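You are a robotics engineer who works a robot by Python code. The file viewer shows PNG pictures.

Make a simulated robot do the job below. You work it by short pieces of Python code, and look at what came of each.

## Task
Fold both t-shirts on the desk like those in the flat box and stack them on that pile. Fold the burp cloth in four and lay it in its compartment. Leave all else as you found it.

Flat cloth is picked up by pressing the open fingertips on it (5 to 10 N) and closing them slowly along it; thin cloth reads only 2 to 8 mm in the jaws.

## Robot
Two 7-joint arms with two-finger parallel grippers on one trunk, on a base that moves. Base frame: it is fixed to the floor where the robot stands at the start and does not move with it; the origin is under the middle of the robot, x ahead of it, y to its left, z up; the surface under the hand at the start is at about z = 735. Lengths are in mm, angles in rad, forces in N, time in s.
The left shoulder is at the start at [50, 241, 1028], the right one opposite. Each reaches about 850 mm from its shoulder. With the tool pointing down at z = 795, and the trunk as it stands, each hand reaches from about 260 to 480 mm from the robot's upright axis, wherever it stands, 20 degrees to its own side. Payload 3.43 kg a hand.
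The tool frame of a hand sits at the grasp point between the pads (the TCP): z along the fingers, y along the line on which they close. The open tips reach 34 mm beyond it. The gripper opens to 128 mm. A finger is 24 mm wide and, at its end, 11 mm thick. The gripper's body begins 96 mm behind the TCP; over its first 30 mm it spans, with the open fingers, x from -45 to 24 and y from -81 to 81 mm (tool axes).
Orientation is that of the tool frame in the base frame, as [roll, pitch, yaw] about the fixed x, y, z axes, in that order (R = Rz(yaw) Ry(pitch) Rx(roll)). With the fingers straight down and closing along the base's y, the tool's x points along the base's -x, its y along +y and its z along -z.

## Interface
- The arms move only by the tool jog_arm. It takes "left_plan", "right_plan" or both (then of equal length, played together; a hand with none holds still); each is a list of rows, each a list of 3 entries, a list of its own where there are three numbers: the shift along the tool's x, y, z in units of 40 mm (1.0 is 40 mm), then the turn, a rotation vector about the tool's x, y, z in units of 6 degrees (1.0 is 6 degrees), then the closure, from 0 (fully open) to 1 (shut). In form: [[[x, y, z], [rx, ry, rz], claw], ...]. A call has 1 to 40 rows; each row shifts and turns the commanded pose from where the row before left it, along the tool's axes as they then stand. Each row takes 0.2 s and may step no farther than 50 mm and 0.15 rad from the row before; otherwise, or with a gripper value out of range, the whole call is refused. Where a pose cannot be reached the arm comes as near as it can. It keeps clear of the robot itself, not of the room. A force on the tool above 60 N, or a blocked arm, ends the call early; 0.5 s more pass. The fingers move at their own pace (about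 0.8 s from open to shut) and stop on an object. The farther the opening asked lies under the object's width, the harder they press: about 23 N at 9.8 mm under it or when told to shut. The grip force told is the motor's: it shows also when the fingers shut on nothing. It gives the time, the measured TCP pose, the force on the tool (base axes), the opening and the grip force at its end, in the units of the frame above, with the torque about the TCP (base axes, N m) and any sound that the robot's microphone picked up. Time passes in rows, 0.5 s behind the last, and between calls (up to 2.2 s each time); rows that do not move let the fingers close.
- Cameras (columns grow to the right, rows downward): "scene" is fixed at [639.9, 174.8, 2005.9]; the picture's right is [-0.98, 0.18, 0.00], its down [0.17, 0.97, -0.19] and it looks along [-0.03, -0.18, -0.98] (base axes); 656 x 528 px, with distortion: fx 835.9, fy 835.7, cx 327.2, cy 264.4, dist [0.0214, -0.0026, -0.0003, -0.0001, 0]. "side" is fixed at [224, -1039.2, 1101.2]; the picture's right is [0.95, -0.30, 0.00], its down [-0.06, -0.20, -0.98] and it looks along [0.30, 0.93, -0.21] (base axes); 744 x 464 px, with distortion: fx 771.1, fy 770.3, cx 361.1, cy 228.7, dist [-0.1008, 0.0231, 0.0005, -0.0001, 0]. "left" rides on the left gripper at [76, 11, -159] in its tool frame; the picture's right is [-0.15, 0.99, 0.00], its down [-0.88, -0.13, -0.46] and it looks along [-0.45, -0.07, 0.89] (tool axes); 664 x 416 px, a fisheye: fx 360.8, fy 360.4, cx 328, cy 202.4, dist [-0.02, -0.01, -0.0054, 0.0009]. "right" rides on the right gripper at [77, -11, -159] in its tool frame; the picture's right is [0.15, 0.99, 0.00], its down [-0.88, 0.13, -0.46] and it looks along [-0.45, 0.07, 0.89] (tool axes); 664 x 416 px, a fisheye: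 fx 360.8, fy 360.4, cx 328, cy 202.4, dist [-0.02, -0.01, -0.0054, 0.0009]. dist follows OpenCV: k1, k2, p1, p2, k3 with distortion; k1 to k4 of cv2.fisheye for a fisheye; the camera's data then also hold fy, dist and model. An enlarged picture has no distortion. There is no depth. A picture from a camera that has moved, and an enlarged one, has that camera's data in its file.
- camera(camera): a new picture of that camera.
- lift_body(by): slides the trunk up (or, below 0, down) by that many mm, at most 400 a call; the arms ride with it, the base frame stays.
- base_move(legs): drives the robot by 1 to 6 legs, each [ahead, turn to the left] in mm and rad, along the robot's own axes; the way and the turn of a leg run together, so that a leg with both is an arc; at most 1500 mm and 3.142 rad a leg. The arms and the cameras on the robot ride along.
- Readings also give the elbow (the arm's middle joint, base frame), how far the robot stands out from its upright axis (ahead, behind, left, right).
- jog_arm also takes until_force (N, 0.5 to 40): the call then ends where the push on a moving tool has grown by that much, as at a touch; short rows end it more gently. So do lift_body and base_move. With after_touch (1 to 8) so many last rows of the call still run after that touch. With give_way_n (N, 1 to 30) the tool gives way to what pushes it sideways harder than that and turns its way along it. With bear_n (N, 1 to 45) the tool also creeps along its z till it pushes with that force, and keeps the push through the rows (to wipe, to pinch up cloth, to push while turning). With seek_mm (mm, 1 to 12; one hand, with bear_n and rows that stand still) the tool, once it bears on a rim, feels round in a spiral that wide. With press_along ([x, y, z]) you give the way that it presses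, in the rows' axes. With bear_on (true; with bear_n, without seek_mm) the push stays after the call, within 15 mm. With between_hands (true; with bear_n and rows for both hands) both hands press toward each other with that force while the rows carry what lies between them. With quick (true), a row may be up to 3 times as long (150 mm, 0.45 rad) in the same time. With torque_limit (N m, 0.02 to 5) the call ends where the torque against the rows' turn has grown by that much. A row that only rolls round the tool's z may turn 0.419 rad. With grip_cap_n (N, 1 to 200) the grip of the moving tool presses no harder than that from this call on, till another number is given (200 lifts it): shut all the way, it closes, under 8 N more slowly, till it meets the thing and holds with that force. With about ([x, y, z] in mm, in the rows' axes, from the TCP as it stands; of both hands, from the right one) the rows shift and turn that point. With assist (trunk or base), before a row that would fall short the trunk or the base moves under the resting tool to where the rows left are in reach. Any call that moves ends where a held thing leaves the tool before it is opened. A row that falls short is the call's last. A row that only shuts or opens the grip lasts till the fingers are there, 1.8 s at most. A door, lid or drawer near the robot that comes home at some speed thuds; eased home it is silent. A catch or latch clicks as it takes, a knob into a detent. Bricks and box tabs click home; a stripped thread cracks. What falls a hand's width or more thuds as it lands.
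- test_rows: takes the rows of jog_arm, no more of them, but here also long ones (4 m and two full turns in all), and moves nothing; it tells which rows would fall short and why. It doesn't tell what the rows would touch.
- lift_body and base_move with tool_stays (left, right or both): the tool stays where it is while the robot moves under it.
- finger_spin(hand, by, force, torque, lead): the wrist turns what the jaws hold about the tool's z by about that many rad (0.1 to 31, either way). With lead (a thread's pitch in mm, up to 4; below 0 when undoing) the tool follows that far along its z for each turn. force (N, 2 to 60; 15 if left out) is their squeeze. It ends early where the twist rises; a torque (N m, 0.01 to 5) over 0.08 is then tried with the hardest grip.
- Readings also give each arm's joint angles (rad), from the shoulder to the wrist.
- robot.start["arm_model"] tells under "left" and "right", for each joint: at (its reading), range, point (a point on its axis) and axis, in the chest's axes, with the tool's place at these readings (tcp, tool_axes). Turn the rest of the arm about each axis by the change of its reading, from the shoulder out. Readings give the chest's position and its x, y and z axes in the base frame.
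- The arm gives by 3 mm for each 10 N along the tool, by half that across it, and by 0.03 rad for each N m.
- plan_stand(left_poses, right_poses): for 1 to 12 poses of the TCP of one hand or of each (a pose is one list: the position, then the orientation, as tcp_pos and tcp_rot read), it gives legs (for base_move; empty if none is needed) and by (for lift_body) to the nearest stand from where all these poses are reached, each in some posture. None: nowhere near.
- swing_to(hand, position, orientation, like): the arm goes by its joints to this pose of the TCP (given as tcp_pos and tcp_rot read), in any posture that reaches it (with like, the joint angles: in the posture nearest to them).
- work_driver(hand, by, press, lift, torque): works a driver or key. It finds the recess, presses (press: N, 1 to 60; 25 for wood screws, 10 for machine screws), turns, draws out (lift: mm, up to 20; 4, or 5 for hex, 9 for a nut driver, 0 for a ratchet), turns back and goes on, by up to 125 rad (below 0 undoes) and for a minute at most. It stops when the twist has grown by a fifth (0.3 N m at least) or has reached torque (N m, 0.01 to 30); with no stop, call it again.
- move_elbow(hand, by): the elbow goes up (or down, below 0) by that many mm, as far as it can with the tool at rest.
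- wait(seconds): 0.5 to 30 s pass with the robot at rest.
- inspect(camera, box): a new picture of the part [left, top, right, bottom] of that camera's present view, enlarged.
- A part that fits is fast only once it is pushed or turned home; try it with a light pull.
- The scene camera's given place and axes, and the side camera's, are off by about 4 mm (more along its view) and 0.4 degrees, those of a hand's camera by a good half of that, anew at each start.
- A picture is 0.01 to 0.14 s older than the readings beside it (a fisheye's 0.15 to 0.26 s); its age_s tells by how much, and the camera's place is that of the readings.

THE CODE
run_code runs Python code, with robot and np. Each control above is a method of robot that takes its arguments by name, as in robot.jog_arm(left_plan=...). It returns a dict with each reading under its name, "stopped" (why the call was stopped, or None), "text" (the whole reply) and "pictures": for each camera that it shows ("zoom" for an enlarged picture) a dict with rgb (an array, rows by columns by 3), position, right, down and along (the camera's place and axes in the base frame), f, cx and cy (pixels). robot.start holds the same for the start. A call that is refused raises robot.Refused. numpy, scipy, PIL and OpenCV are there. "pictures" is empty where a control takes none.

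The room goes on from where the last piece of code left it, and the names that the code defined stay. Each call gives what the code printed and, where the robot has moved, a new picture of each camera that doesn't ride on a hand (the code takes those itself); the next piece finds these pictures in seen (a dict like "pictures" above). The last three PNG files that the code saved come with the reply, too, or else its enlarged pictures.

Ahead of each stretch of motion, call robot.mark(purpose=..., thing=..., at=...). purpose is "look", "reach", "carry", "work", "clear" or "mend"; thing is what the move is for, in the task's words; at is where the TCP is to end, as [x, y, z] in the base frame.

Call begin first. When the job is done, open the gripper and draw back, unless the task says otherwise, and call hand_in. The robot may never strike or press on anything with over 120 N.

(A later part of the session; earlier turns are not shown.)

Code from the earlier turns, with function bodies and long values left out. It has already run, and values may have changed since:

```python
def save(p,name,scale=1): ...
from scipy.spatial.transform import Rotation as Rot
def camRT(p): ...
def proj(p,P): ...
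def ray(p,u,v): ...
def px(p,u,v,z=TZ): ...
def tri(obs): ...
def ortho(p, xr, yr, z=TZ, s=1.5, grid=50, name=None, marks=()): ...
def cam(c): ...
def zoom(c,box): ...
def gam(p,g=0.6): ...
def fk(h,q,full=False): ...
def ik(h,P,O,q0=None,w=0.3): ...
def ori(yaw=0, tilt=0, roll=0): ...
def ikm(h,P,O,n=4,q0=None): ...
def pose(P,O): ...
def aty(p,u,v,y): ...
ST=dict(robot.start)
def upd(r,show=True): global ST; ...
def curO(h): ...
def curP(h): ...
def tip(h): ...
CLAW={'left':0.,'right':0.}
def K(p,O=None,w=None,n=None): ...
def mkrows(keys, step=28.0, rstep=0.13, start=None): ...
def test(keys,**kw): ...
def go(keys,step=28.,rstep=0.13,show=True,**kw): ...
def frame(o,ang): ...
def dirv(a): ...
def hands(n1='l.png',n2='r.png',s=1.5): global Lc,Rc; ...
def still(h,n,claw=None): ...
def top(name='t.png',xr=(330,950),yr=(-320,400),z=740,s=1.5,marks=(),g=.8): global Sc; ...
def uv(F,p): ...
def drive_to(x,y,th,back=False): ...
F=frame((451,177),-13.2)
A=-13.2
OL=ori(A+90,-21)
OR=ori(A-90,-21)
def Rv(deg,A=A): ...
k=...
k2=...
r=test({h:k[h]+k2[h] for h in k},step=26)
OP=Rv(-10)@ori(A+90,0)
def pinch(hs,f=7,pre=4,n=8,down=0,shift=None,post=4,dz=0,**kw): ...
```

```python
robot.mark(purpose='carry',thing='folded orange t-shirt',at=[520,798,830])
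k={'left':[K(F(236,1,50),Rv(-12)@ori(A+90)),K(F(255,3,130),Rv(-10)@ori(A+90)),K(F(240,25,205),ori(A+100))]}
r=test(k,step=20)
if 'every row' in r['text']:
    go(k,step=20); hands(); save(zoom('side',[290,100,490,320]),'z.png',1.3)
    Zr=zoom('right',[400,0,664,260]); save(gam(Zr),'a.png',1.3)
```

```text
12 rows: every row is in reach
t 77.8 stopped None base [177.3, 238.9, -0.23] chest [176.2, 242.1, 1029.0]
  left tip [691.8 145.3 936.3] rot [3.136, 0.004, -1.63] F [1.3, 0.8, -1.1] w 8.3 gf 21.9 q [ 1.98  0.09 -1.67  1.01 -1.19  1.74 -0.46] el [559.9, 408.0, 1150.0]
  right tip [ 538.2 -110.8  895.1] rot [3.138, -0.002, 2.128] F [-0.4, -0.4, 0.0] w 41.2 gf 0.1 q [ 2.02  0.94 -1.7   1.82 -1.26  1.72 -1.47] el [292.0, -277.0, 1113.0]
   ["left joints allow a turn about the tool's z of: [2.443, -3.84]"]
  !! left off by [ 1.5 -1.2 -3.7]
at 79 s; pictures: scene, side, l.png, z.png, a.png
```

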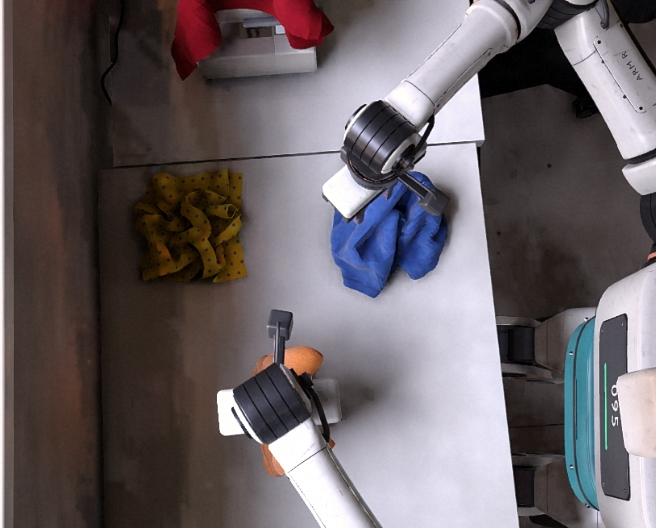

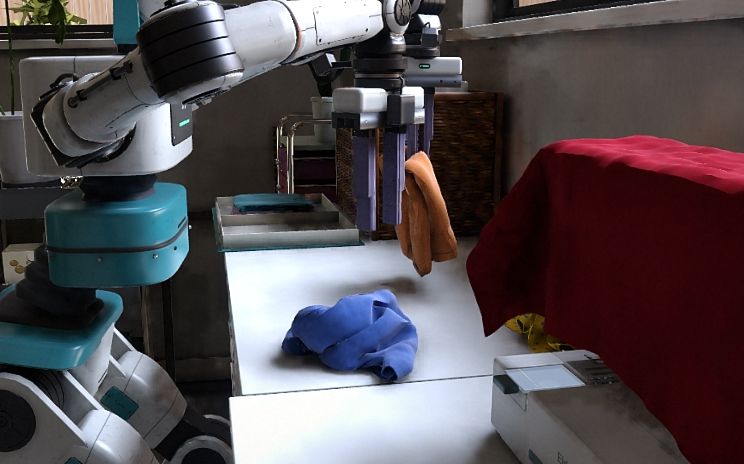

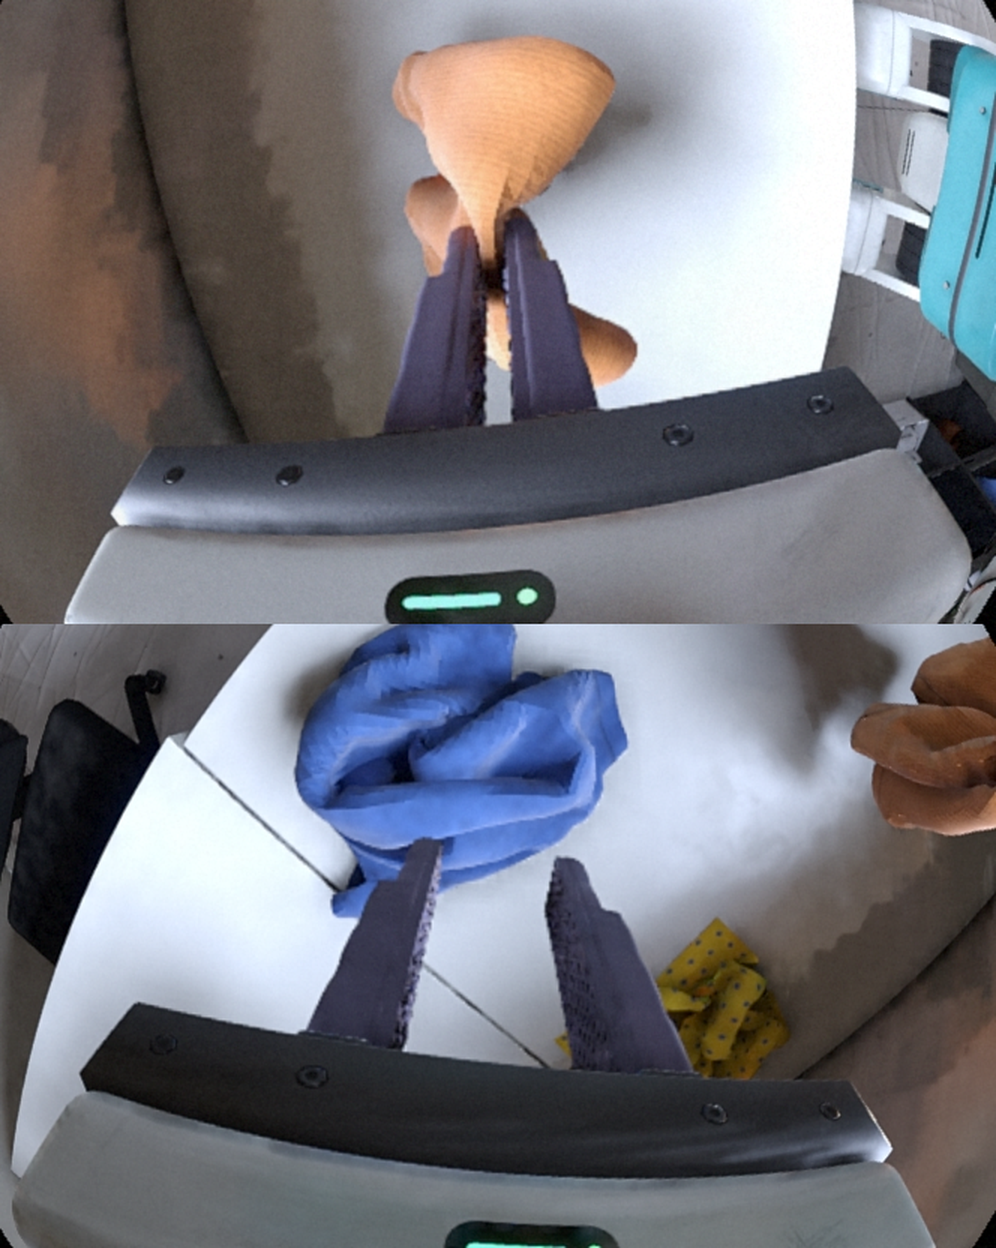

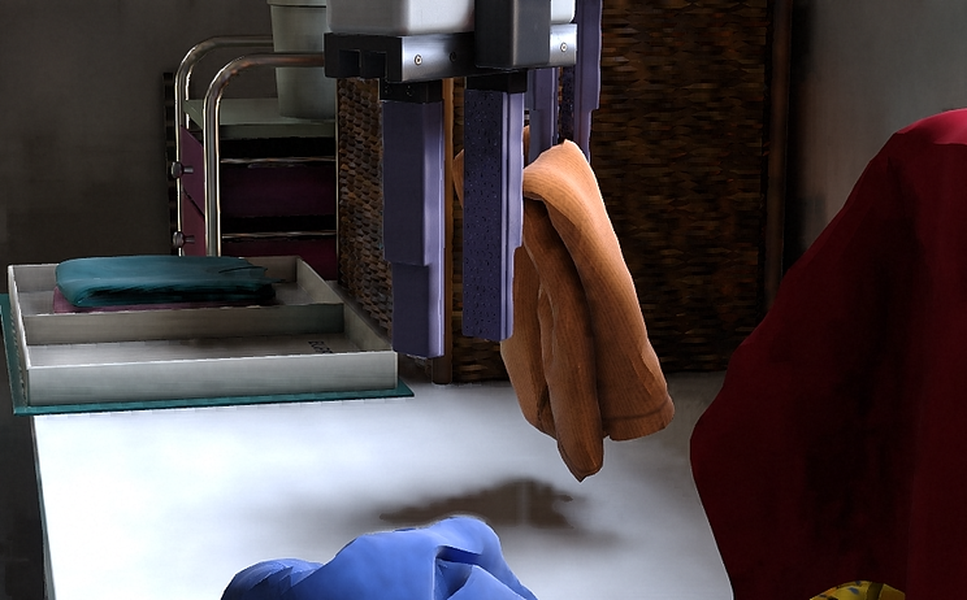

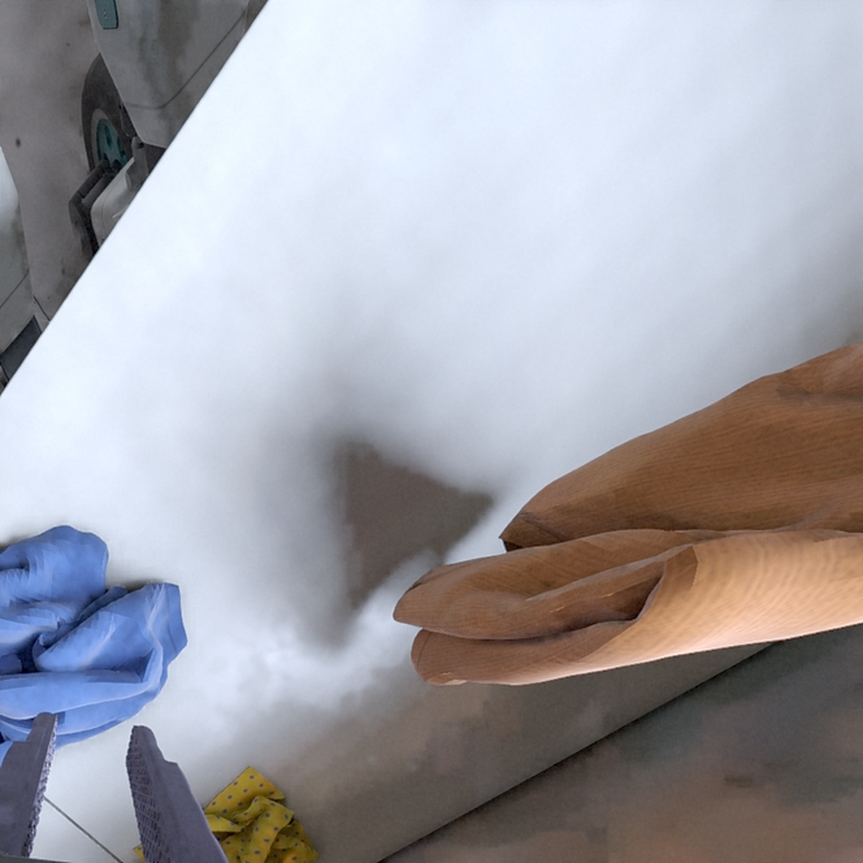

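```python
def toR(p,O,base,cz=1028):
    Rz=Rot.from_euler('z',-base[2]).as_matrix()
    P=np.array(p,float)-34*O[:,2]
    return Rz@(P-[base[0],base[1],cz]),Rz@O
PA=-3
FP=frame((565,797),PA)
def OPile(t): return Rv(-t,PA)@ori(PA+270)
lay=[(FP(120,0,222),30),(FP(92,0,197),32),(FP(45,0,168),38),(FP(-10,0,125),45),(FP(-40,0,90),50),(FP(-55,0,68),52)]
for hd in (25,30,35,40):
    q=np.array([1.9,.2,-1.6,1.1,-1.2,1.7,1.5]); out=[]
    for p,t in lay:
        P,O=toR(p,OPile(t),(177.3,238.9,np.radians(hd))); q,e=ik('left',P,O,q,w=.5); out.append((round(e),q.round(1).tolist()))
    print(hd,out[0],out[2],out[-1])
```

```text
25 (0, [1.9, 0.7, -1.6, 1.0, -1.4, 1.3, 1.4]) (0, [1.8, 1.1, -1.6, 1.5, -1.4, 1.1, 1.5]) (0, [1.6, 1.6, -1.8, 1.9, -1.4, 0.5, 1.3])
30 (0, [1.9, 0.5, -1.6, 0.8, -1.3, 1.3, 1.3]) (0, [1.8, 0.9, -1.6, 1.4, -1.4, 1.1, 1.5]) (0, [1.5, 1.4, -1.7, 1.9, -1.4, 0.5, 1.3])
35 (0, [1.9, 0.3, -1.6, 0.5, -1.3, 1.3, 1.2]) (0, [1.8, 0.8, -1.6, 1.3, -1.4, 1.0, 1.4]) (0, [1.5, 1.3, -1.7, 1.8, -1.4, 0.5, 1.3])
40 (5, [1.8, -0.0, -1.6, 0.1, -1.2, 1.4, 1.0]) (0, [1.8, 0.6, -1.7, 1.2, -1.3, 1.0, 1.4]) (0, [1.5, 1.1, -1.7, 1.7, -1.4, 0.5, 1.3])
at 79 s; pictures: none, as the robot has not moved
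```

```python
robot.mark(purpose='carry',thing='folded orange t-shirt',at=[520,798,830])
k={'left':[K([655,165,962],ori(130)),K([625,195,975],ori(180))]}
r=test(k,rstep=.12)
assert 'every row' in r['text']
go(k,rstep=.12,show=False)
upd(robot.base_move(legs=[[0,float(np.radians(25)-ST['robot x, y, heading'][2])]]))
k={'left':[K([590,640,978],Rv(-12,PA)@ori(246)),K(FP(85,0,238),OPile(26))]}
r=test(k,step=24,rstep=.12)
if 'every row' in r['text']:
    go(k,step=24,rstep=.12); hands(); save(zoom('side',[200,90,400,260]),'z.png',1.5)
```

```text
15 rows: every row is in reach
t 84.5 stopped None base [176.3, 242.6, 0.434] chest [176.2, 242.0, 1028.4]
  left tip [559.4 479.7 974.6] rot [-3.14, 0.0, 0.665] F [2.3, 0.3, -2.1] w 7.4 gf 20.1 q [ 2.25  0.28 -1.83  1.42 -0.92  1.63  1.3 ] el [310.0, 644.0, 1215.0]
  right tip [678.3 185.7 895.1] rot [-3.142, -0.002, 2.787] F [0.3, -0.5, 0.0] w 41.2 gf 0.1 q [ 2.02  0.93 -1.7   1.82 -1.26  1.73 -1.47] el [587.0, -96.0, 1112.0]
14 rows: every row is in reach
t 87.9 stopped None base [176.3, 242.6, 0.434] chest [176.3, 242.2, 1028.5]
  left tip [649.9 792.7 973.1] rot [2.684, -0.003, 1.52] F [1.7, -0.6, -2.7] w 6.9 gf 18.7 q [ 2.12  0.69 -1.96  1.03 -1.12  1.31  1.38] el [243.0, 739.0, 1153.0]
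  right tip [678.4 186.2 895. ] rot [-3.142, -0.002, 2.787] F [-0.4, -1.4, 0.4] w 41.2 gf 0.0 q [ 2.02  0.93 -1.7   1.82 -1.26  1.73 -1.47] el [587.0, -95.0, 1112.0]
   ["left joints allow a turn about the tool's z of: [4.363, -1.745]"]
at 89 s; pictures: scene, side, l.png, z.png
```

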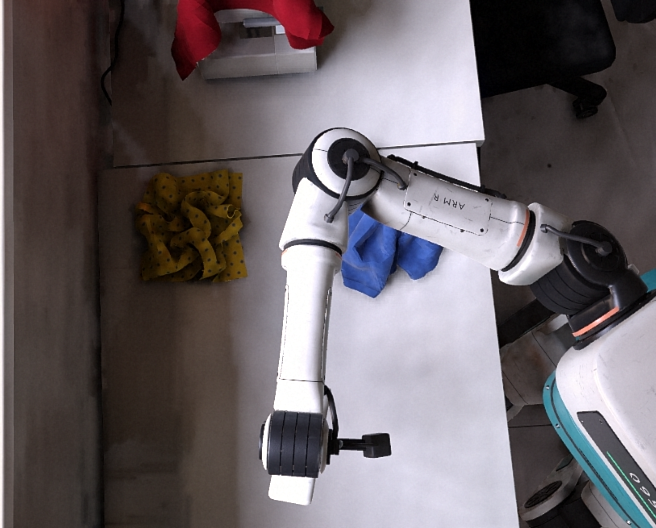

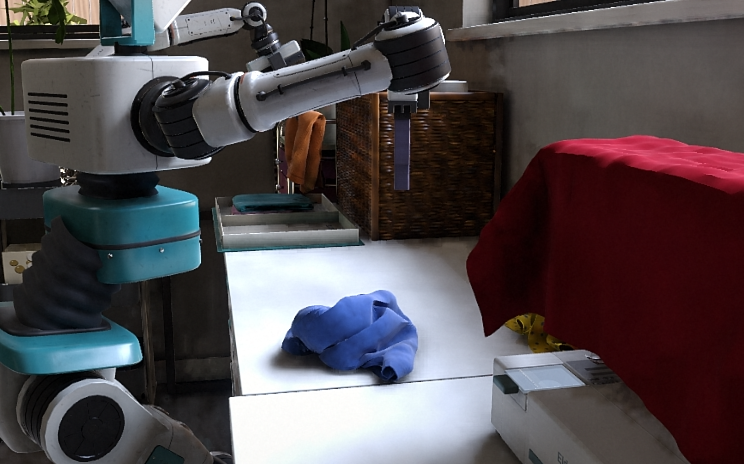

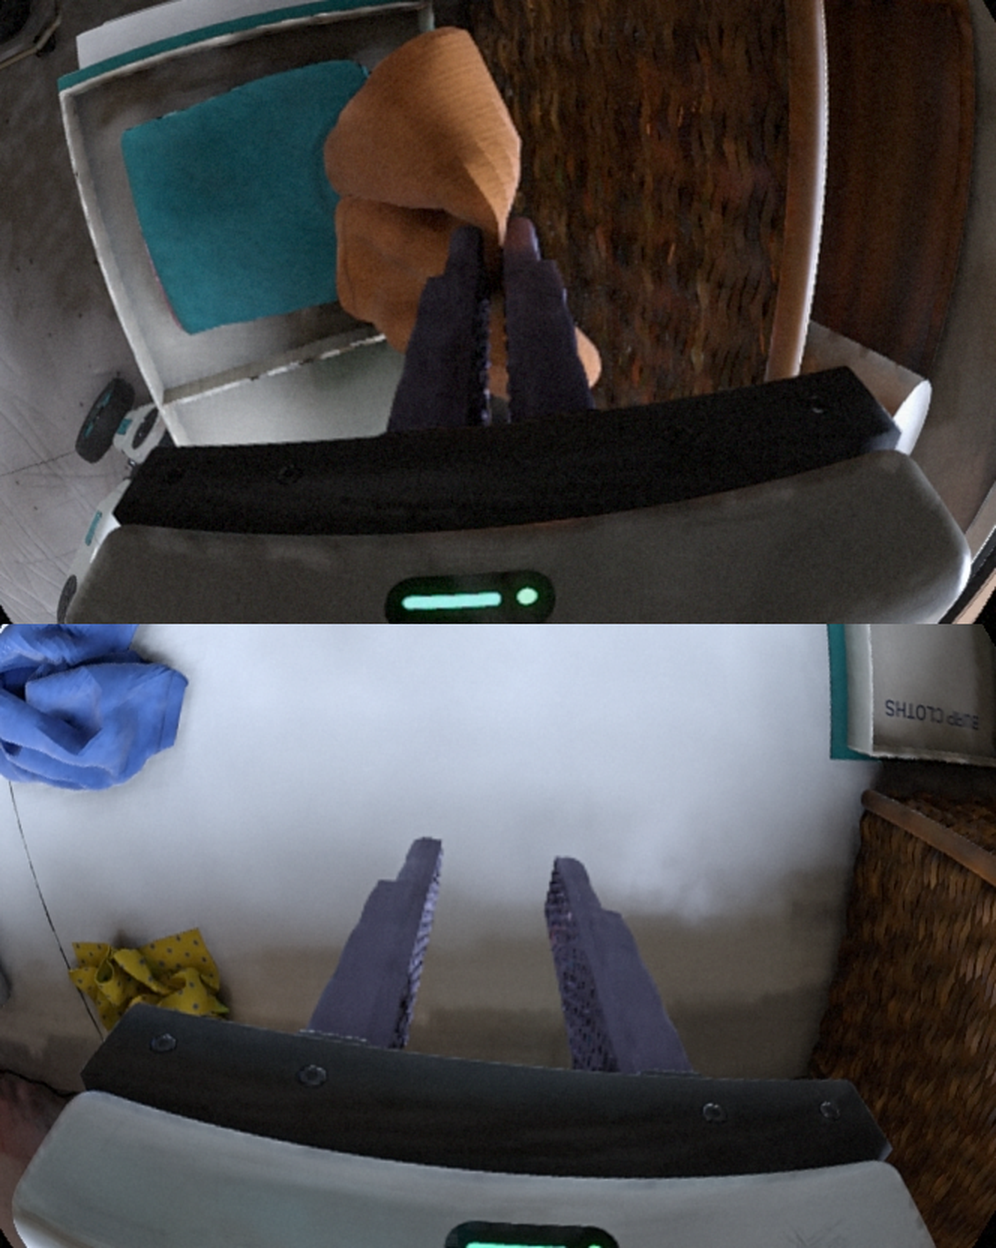

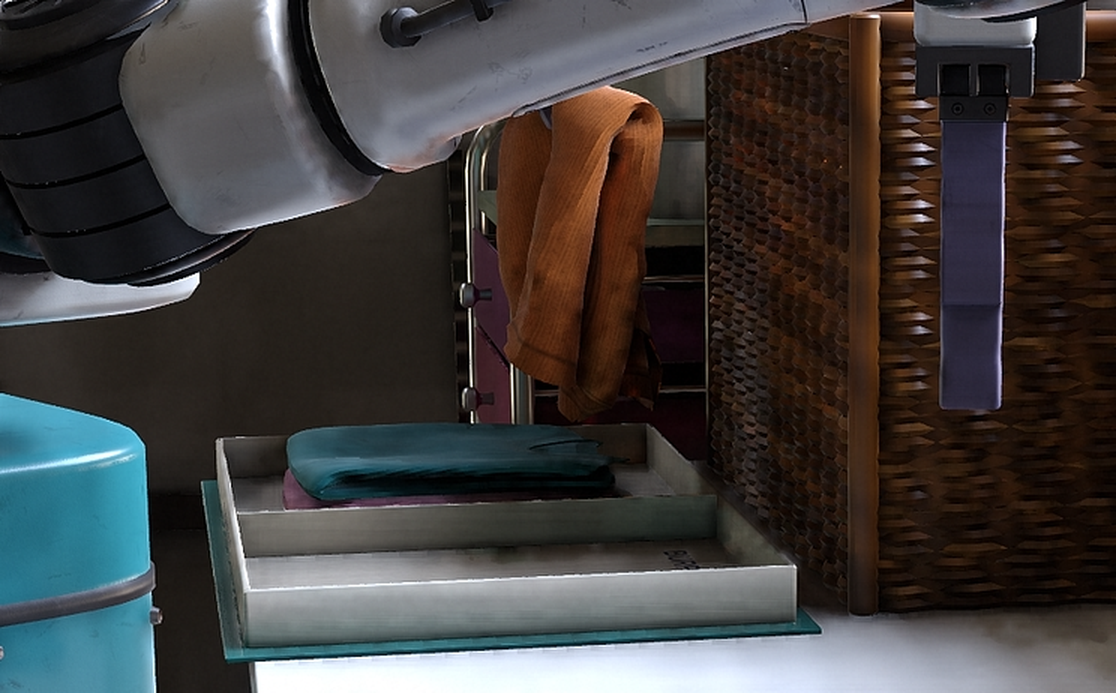

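```python
print([px(Lc,u/1.5,v/1.5,775).round() for u,v in [(122,132),(190,333),(360,62),(340,303)]])
k={'left':[K(FP(114,0,218),OPile(28)),K(FP(112,0,195),OPile(28)),K(FP(92,0,172),OPile(32)),K(FP(55,0,155),OPile(36))]}
r=test(k,step=15)
if 'every row' in r['text']:
    go(k,step=15); Lc=cam('left'); save(gam(Lc,.7),'l.png',1.5); save(gam(zoom('side',[210,110,370,250]),.8),'z.png',1.5)
```

```text
[array([490., 887., 775.]), array([484., 734., 775.]), array([662., 877., 775.]), array([599., 711., 775.])]
11 rows: every row is in reach
t 93.1 stopped None base [176.3, 242.7, 0.434] chest [176.3, 242.1, 1029.4]
  left tip [619.4 793.9 889.6] rot [2.517, 0.004, 1.517] F [2.2, -0.7, -2.3] w 6.7 gf 18.8 q [ 2.07  1.01 -2.04  1.49 -1.26  0.94  1.49] el [162.0, 780.0, 1106.9]
  right tip [678.4 186.1 894.9] rot [-3.142, -0.002, 2.787] F [-1.6, -1.5, -0.4] w 41.2 gf 0.0 q [ 2.01  0.93 -1.7   1.82 -1.26  1.72 -1.47] el [587.0, -95.0, 1113.0]
   ["left joints allow a turn about the tool's z of: [4.538, -1.571]"]
at 93 s; pictures: scene, side, l.png, z.png
```

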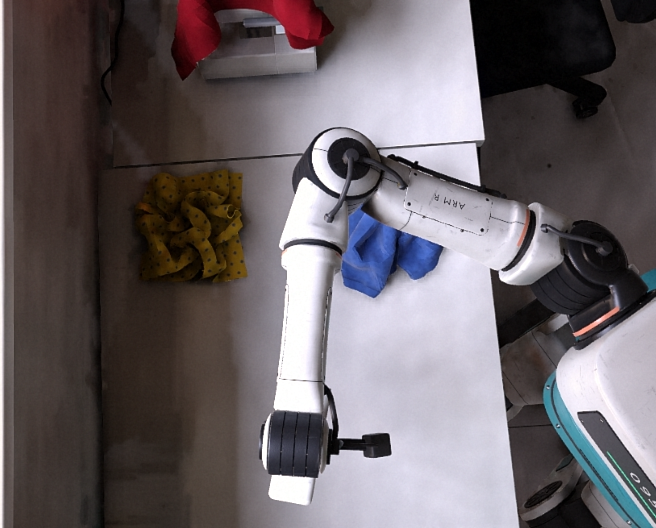

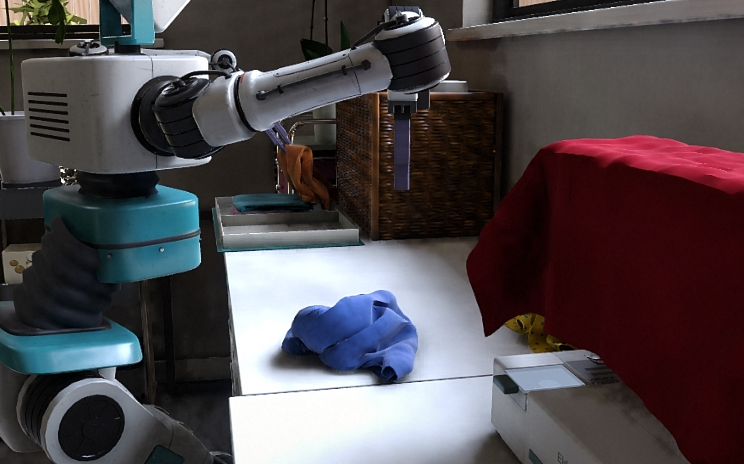

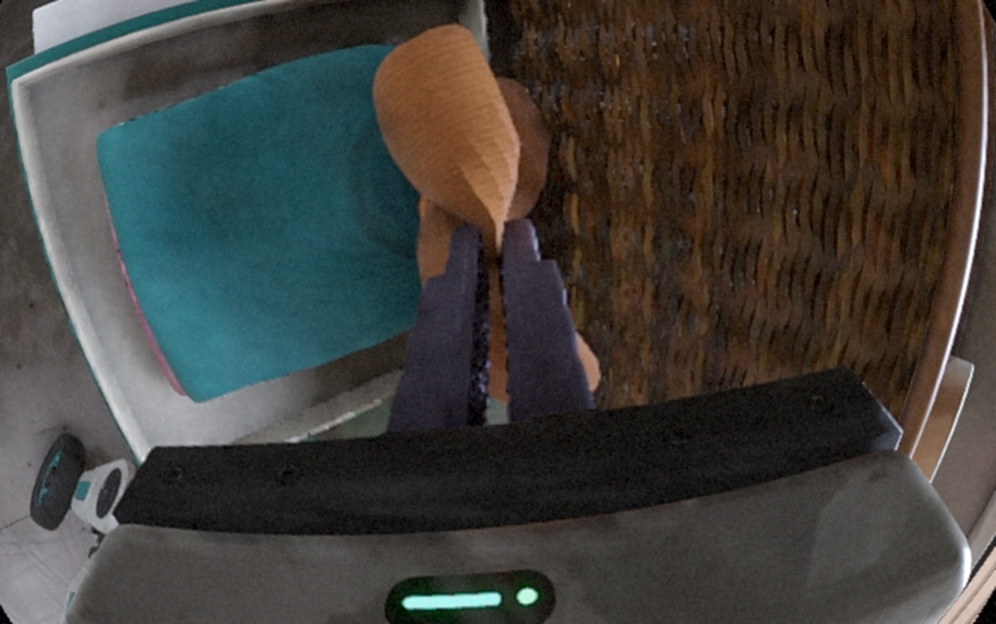

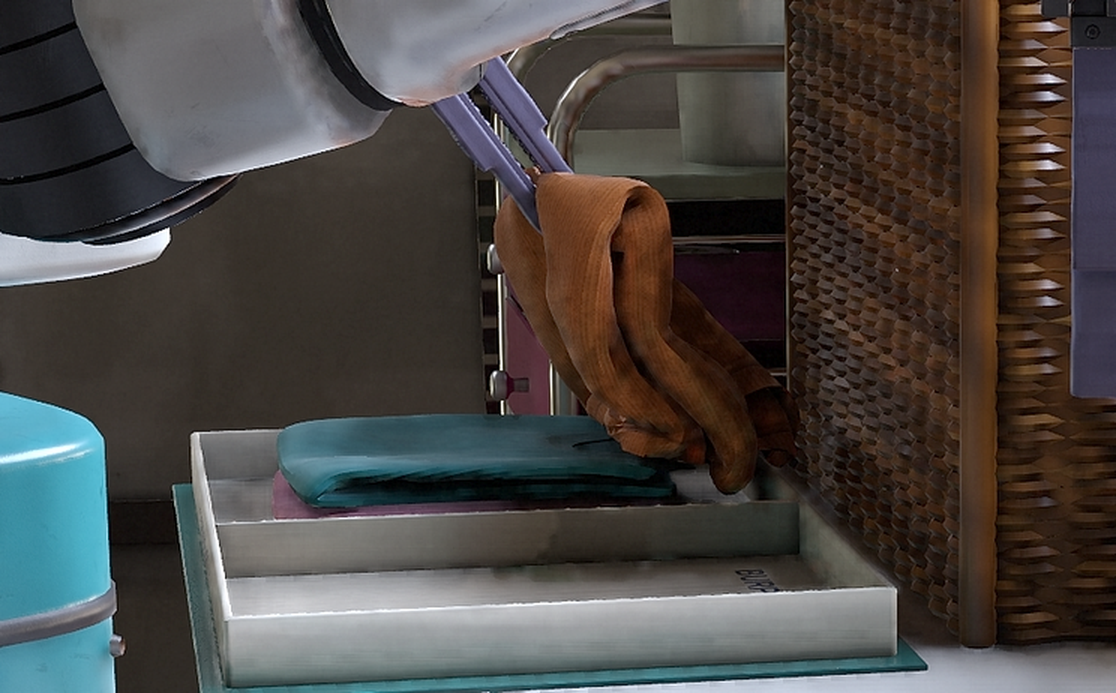

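```python
k={'left':[K(FP(10,3,138),OPile(42)),K(FP(-28,5,108),OPile(48)),K(FP(-50,6,78),OPile(52))]}
r=test(k,step=15)
if 'every row' in r['text']:
    go(k,step=15); Lc=cam('left'); save(gam(Lc,.7),'l.png',1.5); save(gam(zoom('side',[210,130,350,250]),.8),'z.png',1.5)
    ortho(gam(Lc,.7),(400,760),(620,960),z=800,name='a.png',s=2.5)
```

```text
11 rows: every row is in reach
t 95.6 stopped None base [176.3, 242.7, 0.434] chest [176.2, 242.2, 1029.4]
  left tip [514.9 806.2 814.2] rot [2.234, 0.002, 1.518] F [1.8, -2.0, -1.7] w 6.4 gf 18.3 q [ 1.95  1.57 -2.1   1.91 -1.4   0.53  1.3 ] el [9.0, 772.0, 1026.0]
  right tip [678.3 186.2 895.1] rot [-3.142, -0.002, 2.787] F [-0.8, -1.7, -0.7] w 41.2 gf 0.0 q [ 2.02  0.93 -1.7   1.82 -1.26  1.72 -1.47] el [587.0, -95.0, 1113.0]
   ["left joints allow a turn about the tool's z of: [4.189, -1.745]"]
at 96 s; pictures: scene, side, l.png, z.png, a.png
```

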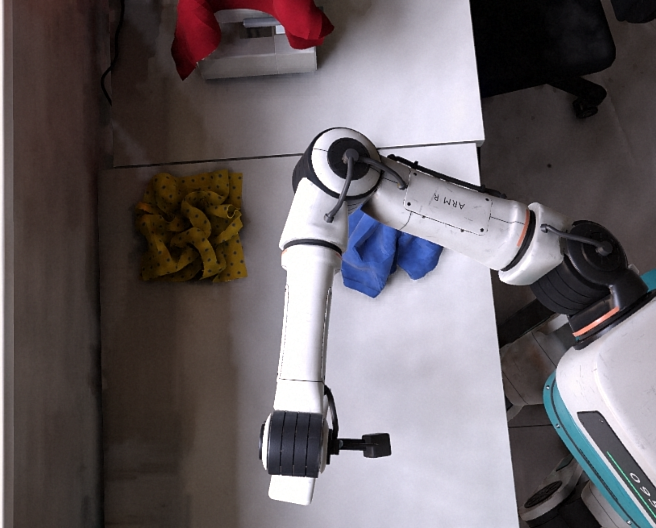

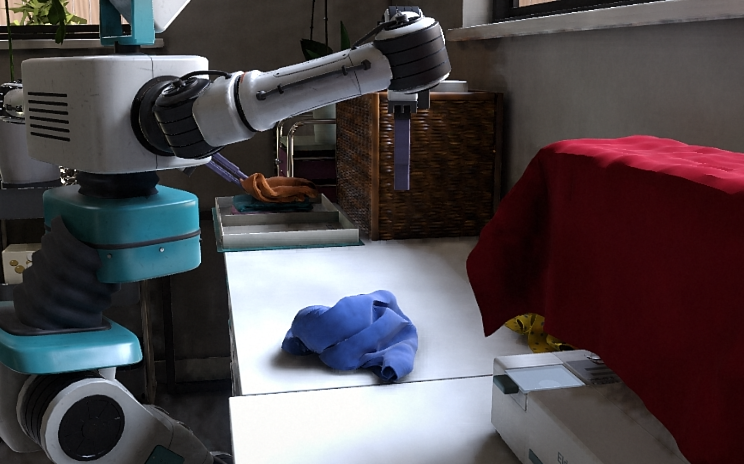

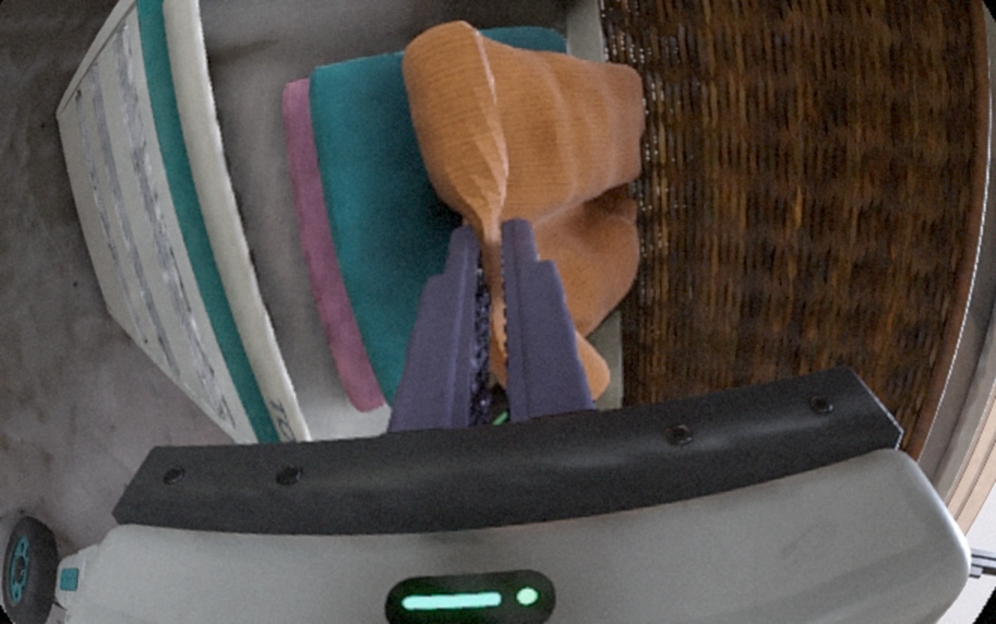

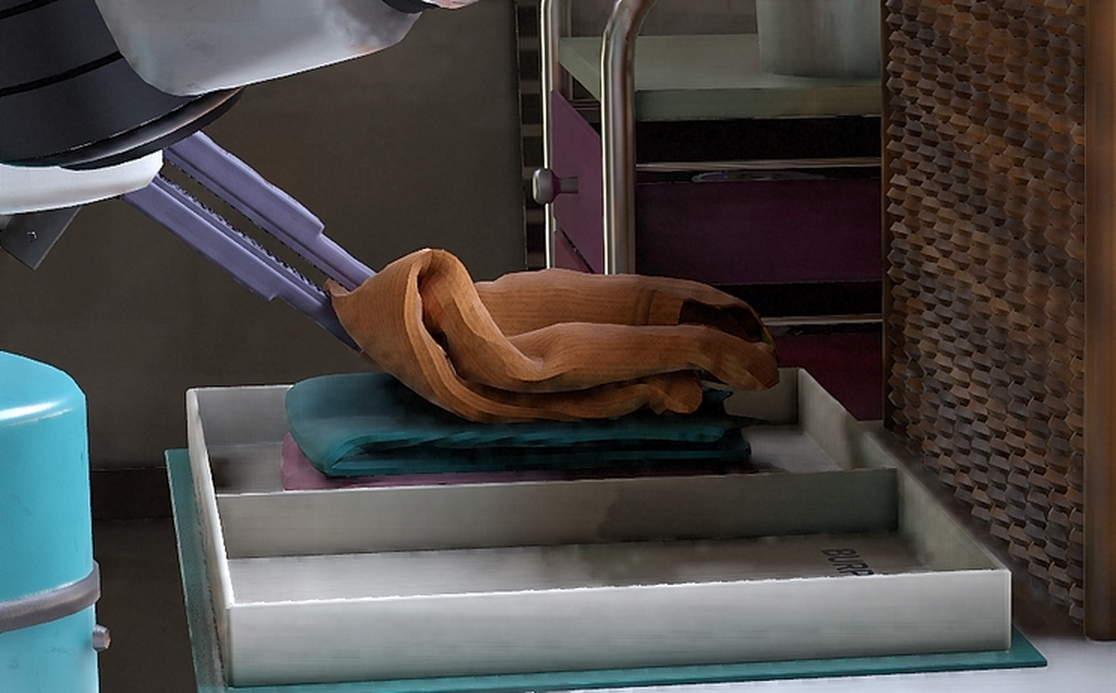

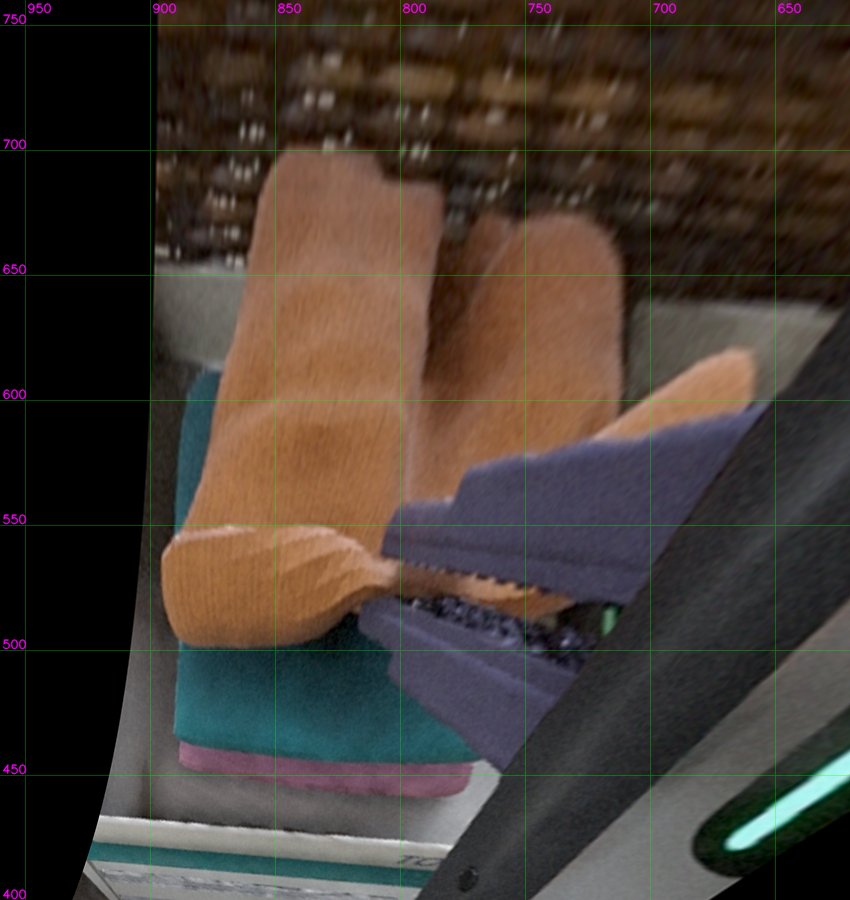

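```python
k={'left':[K(FP(-76,8,70),OPile(56),n=4),K(FP(-80,8,76),None,30,n=3),K(FP(-115,8,80),OPile(52),36,n=3)]}
k2={'left':[K(FP(-120,8,125),OPile(35),30),K(FP(-40,8,200),Rv(-10,PA)@ori(PA+270),20)]}
r=test({'left':k['left']+k2['left']},step=22)
if 'every row' in r['text']:
    go(k,step=15,show=False)
    robot.mark(purpose='clear',thing='folded orange t-shirt',at=list(FP(-40,8,234)))
    go(k2,step=22); Lc=cam('left'); save(gam(Lc,.7),'l.png',1.5); save(gam(zoom('side',[210,130,350,250]),.8),'z.png',1.5)
    ortho(gam(Lc,.7),(400,760),(620,960),z=800,name='a.png',s=2.5)
```

```text
18 rows: every row is in reach
t 101.6 stopped None base [176.2, 242.6, 0.436] chest [175.9, 242.2, 1027.7]
  left tip [524.7 806.5 935.7] rot [2.969, 0.0, 1.515] F [0.4, 0.6, -1.0] w 20.0 gf 0.0 q [ 2.06  0.9  -1.78  1.27 -1.31  1.66  1.45] el [191.0, 770.0, 1121.0]
  right tip [678.1 186.4 895.4] rot [3.142, 0.0, 2.789] F [0.6, 0.2, 0.0] w 41.2 gf 0.0 q [ 2.02  0.93 -1.7   1.82 -1.26  1.73 -1.47] el [587.0, -95.0, 1112.0]
   ["left joints allow a turn about the tool's z of: [4.363, -1.571]"]
at 102 s; pictures: scene, side, l.png, z.png, a.png
```

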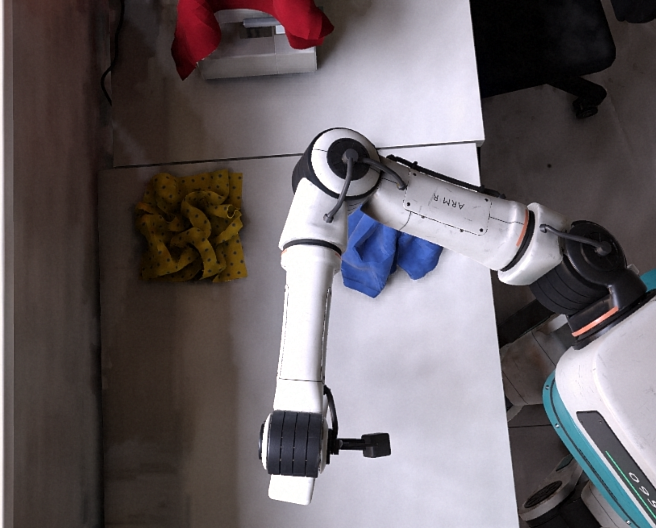

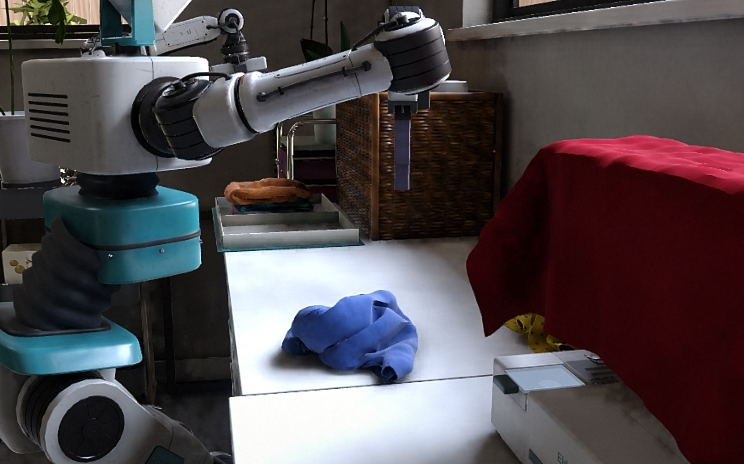

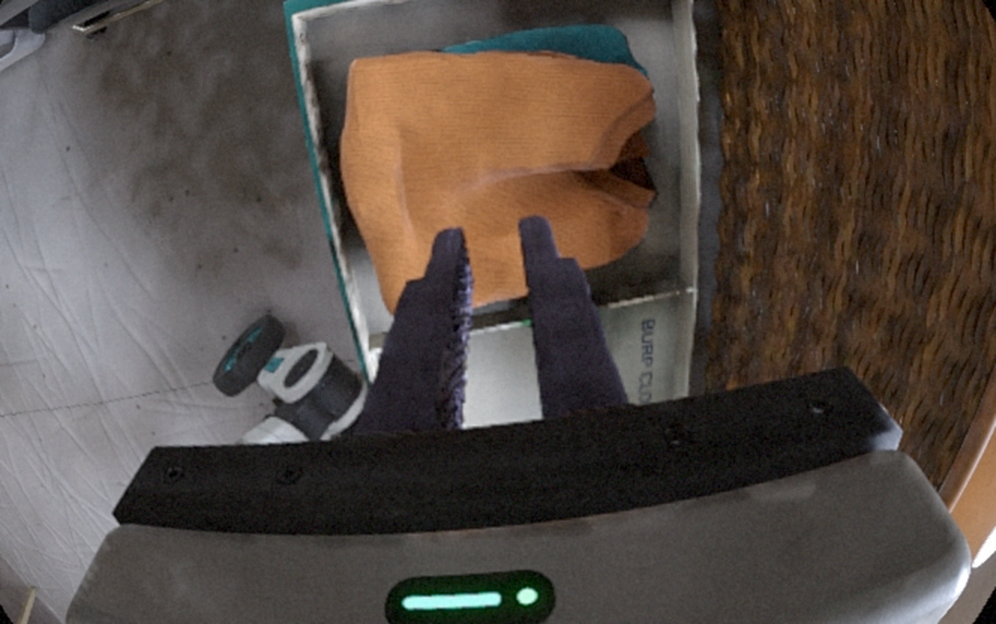

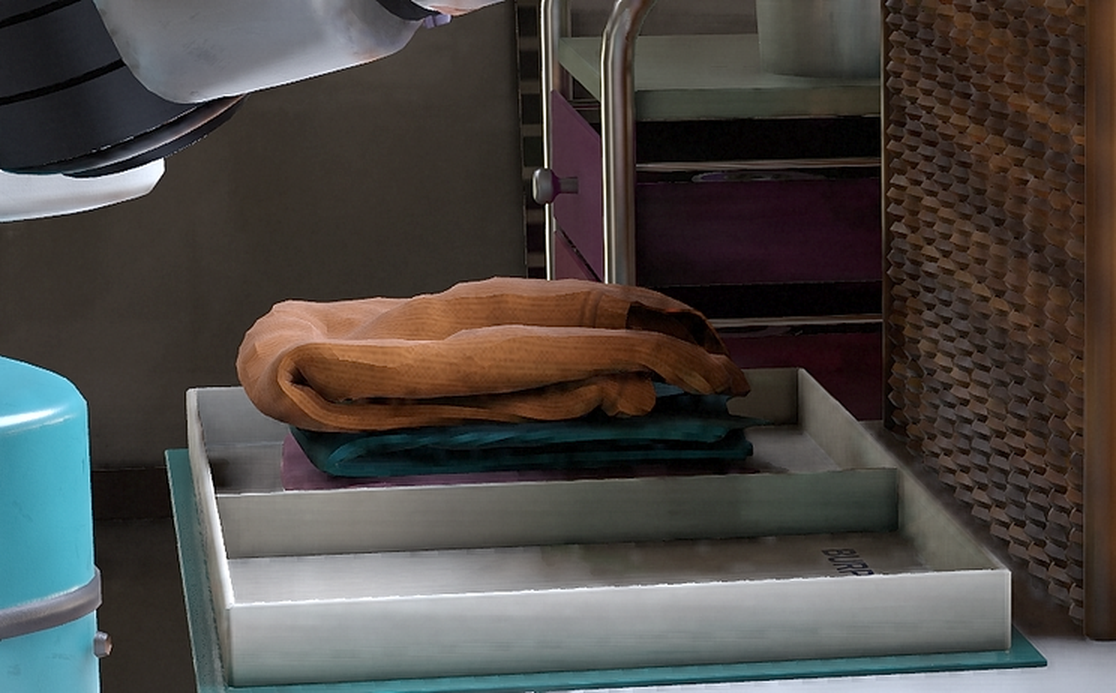

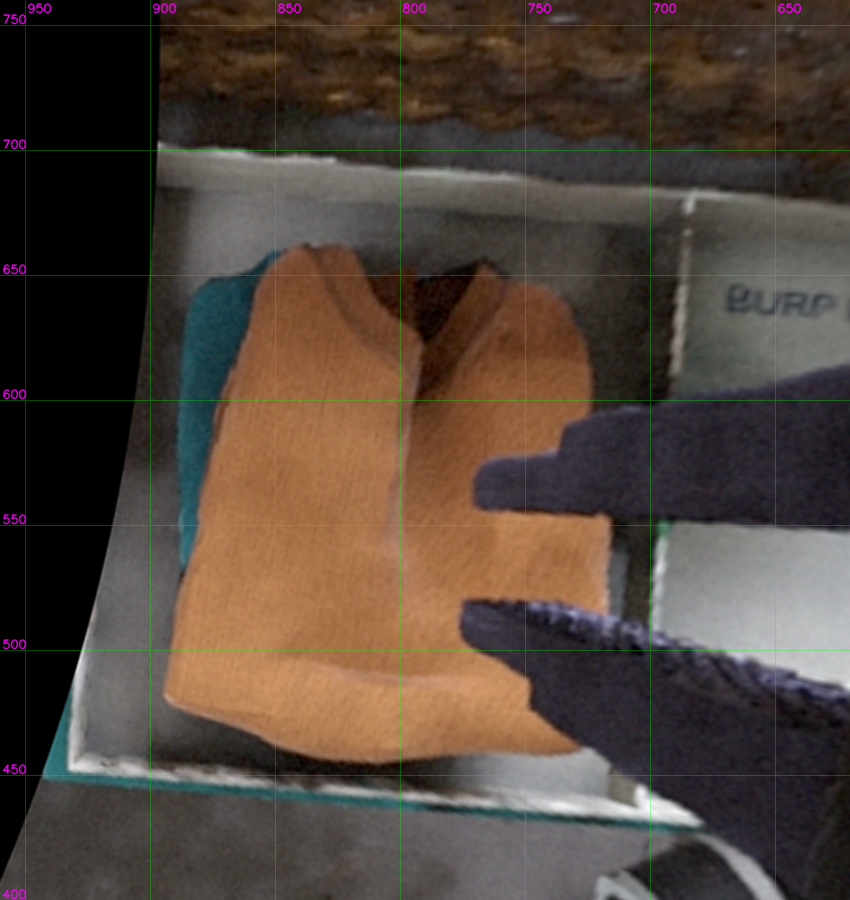

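```python
Za=zoom('left',[215,0,455,220]); save(gam(Za,.7),'a.png',1.5)
Zb=zoom('side',[215,165,325,225]); save(gam(Zb,.7),'b.png',1.5)
```

```text
at 102 s; pictures: a.png, b.png
```

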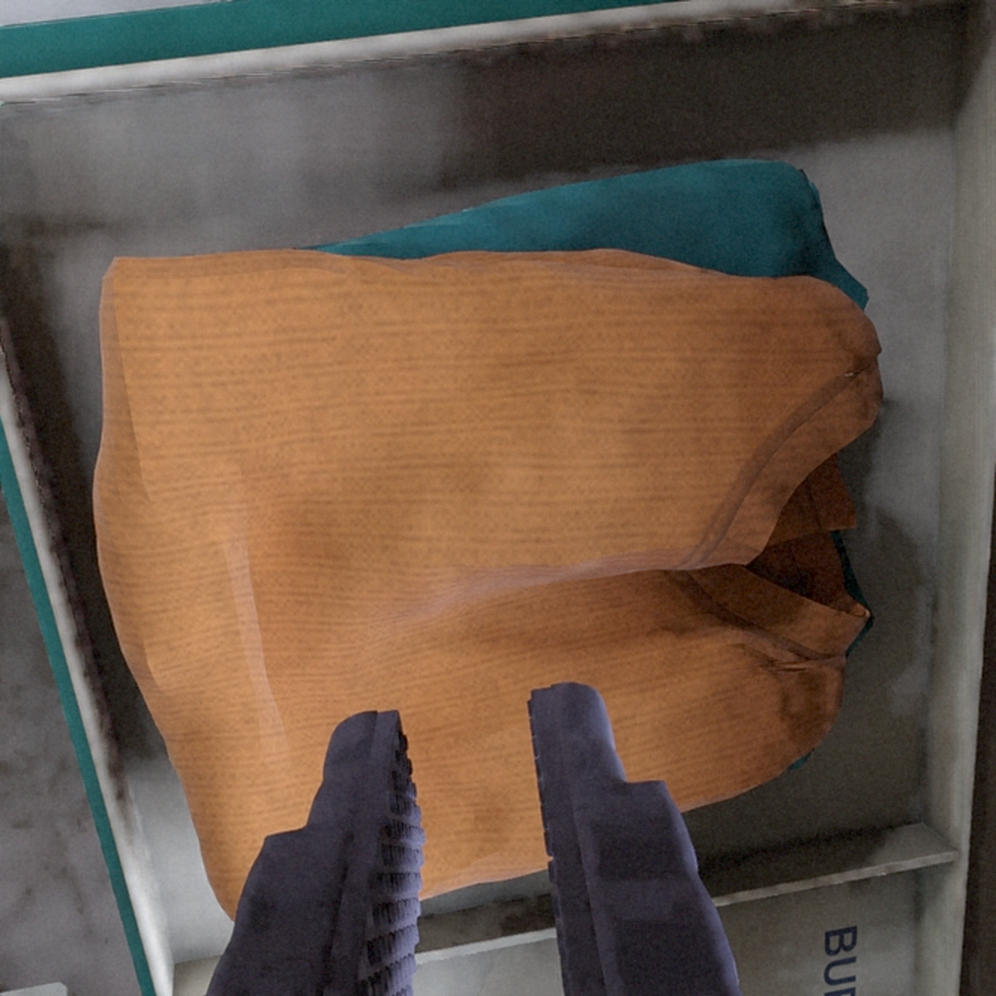

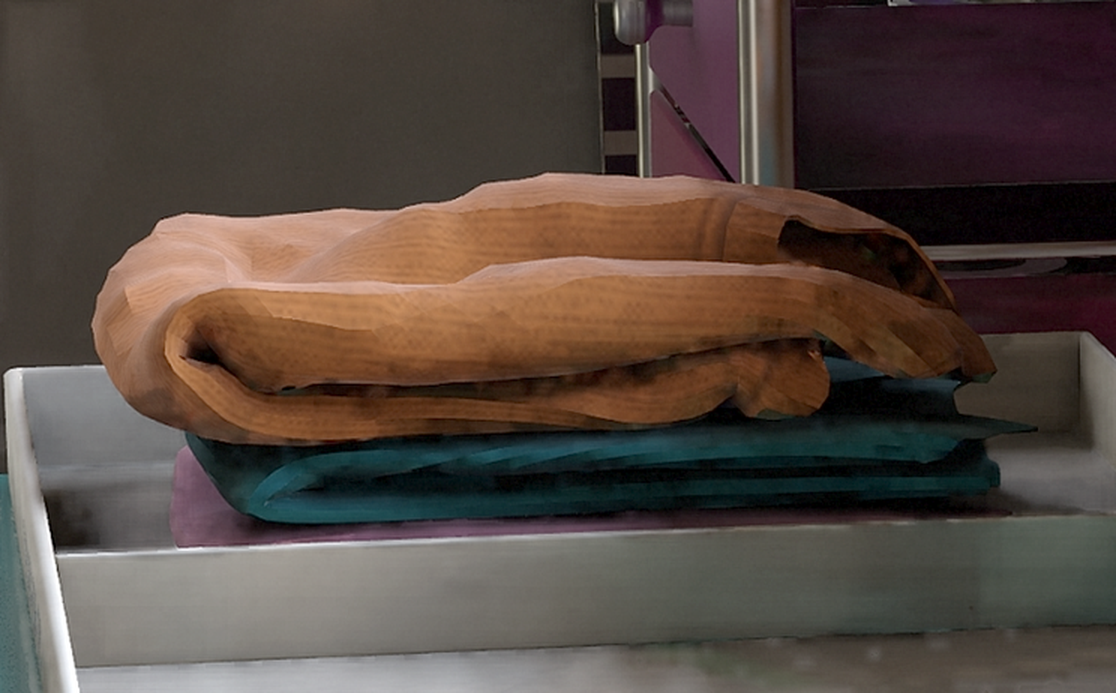

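```python
robot.mark(purpose='work',thing='orange t-shirt: smooth it on the pile',at=[603,810,830])
O=ori(177,-15)
k={'left':[K([580,785,880],ori(205,-10),8),K([608,778,845],O,4),K([612,777,798],n=4),K([614,809,799],None,68,n=8),K([614,809,799],n=1),K([605,809,850],n=3),K([570,805,915],ori(177,-10))]}
r=test(k,step=22)
if 'every row' in r['text']:
    go(k,step=22); Lc=cam('left'); save(gam(Lc,.7),'l.png',1.5); save(gam(zoom('side',[215,165,325,225]),.7),'z.png',1.5)
    ortho(gam(Lc,.7),(400,760),(620,960),z=805,name='a.png',s=2.5)
```

```text
33 rows: every row is in reach
t 108.6 stopped None base [176.3, 242.7, 0.434] chest [176.2, 242.3, 1029.0]
  left tip [570.9 805.6 915.1] rot [-3.14, -0.18, -0.051] F [1.0, 0.3, -2.9] w 68.3 gf 0.2 q [ 1.94  0.78 -1.71  1.11 -1.37  1.62 -0.14] el [234.0, 759.0, 1111.0]
  right tip [678.3 186.4 895. ] rot [3.142, -0.002, 2.787] F [-0.3, -0.8, 0.3] w 41.2 gf 0.1 q [ 2.02  0.93 -1.7   1.82 -1.26  1.73 -1.47] el [587.0, -95.0, 1113.0]
   ["left joints allow a turn about the tool's z of: [2.793, -3.142]"]
at 109 s; pictures: scene, side, l.png, z.png, a.png
```

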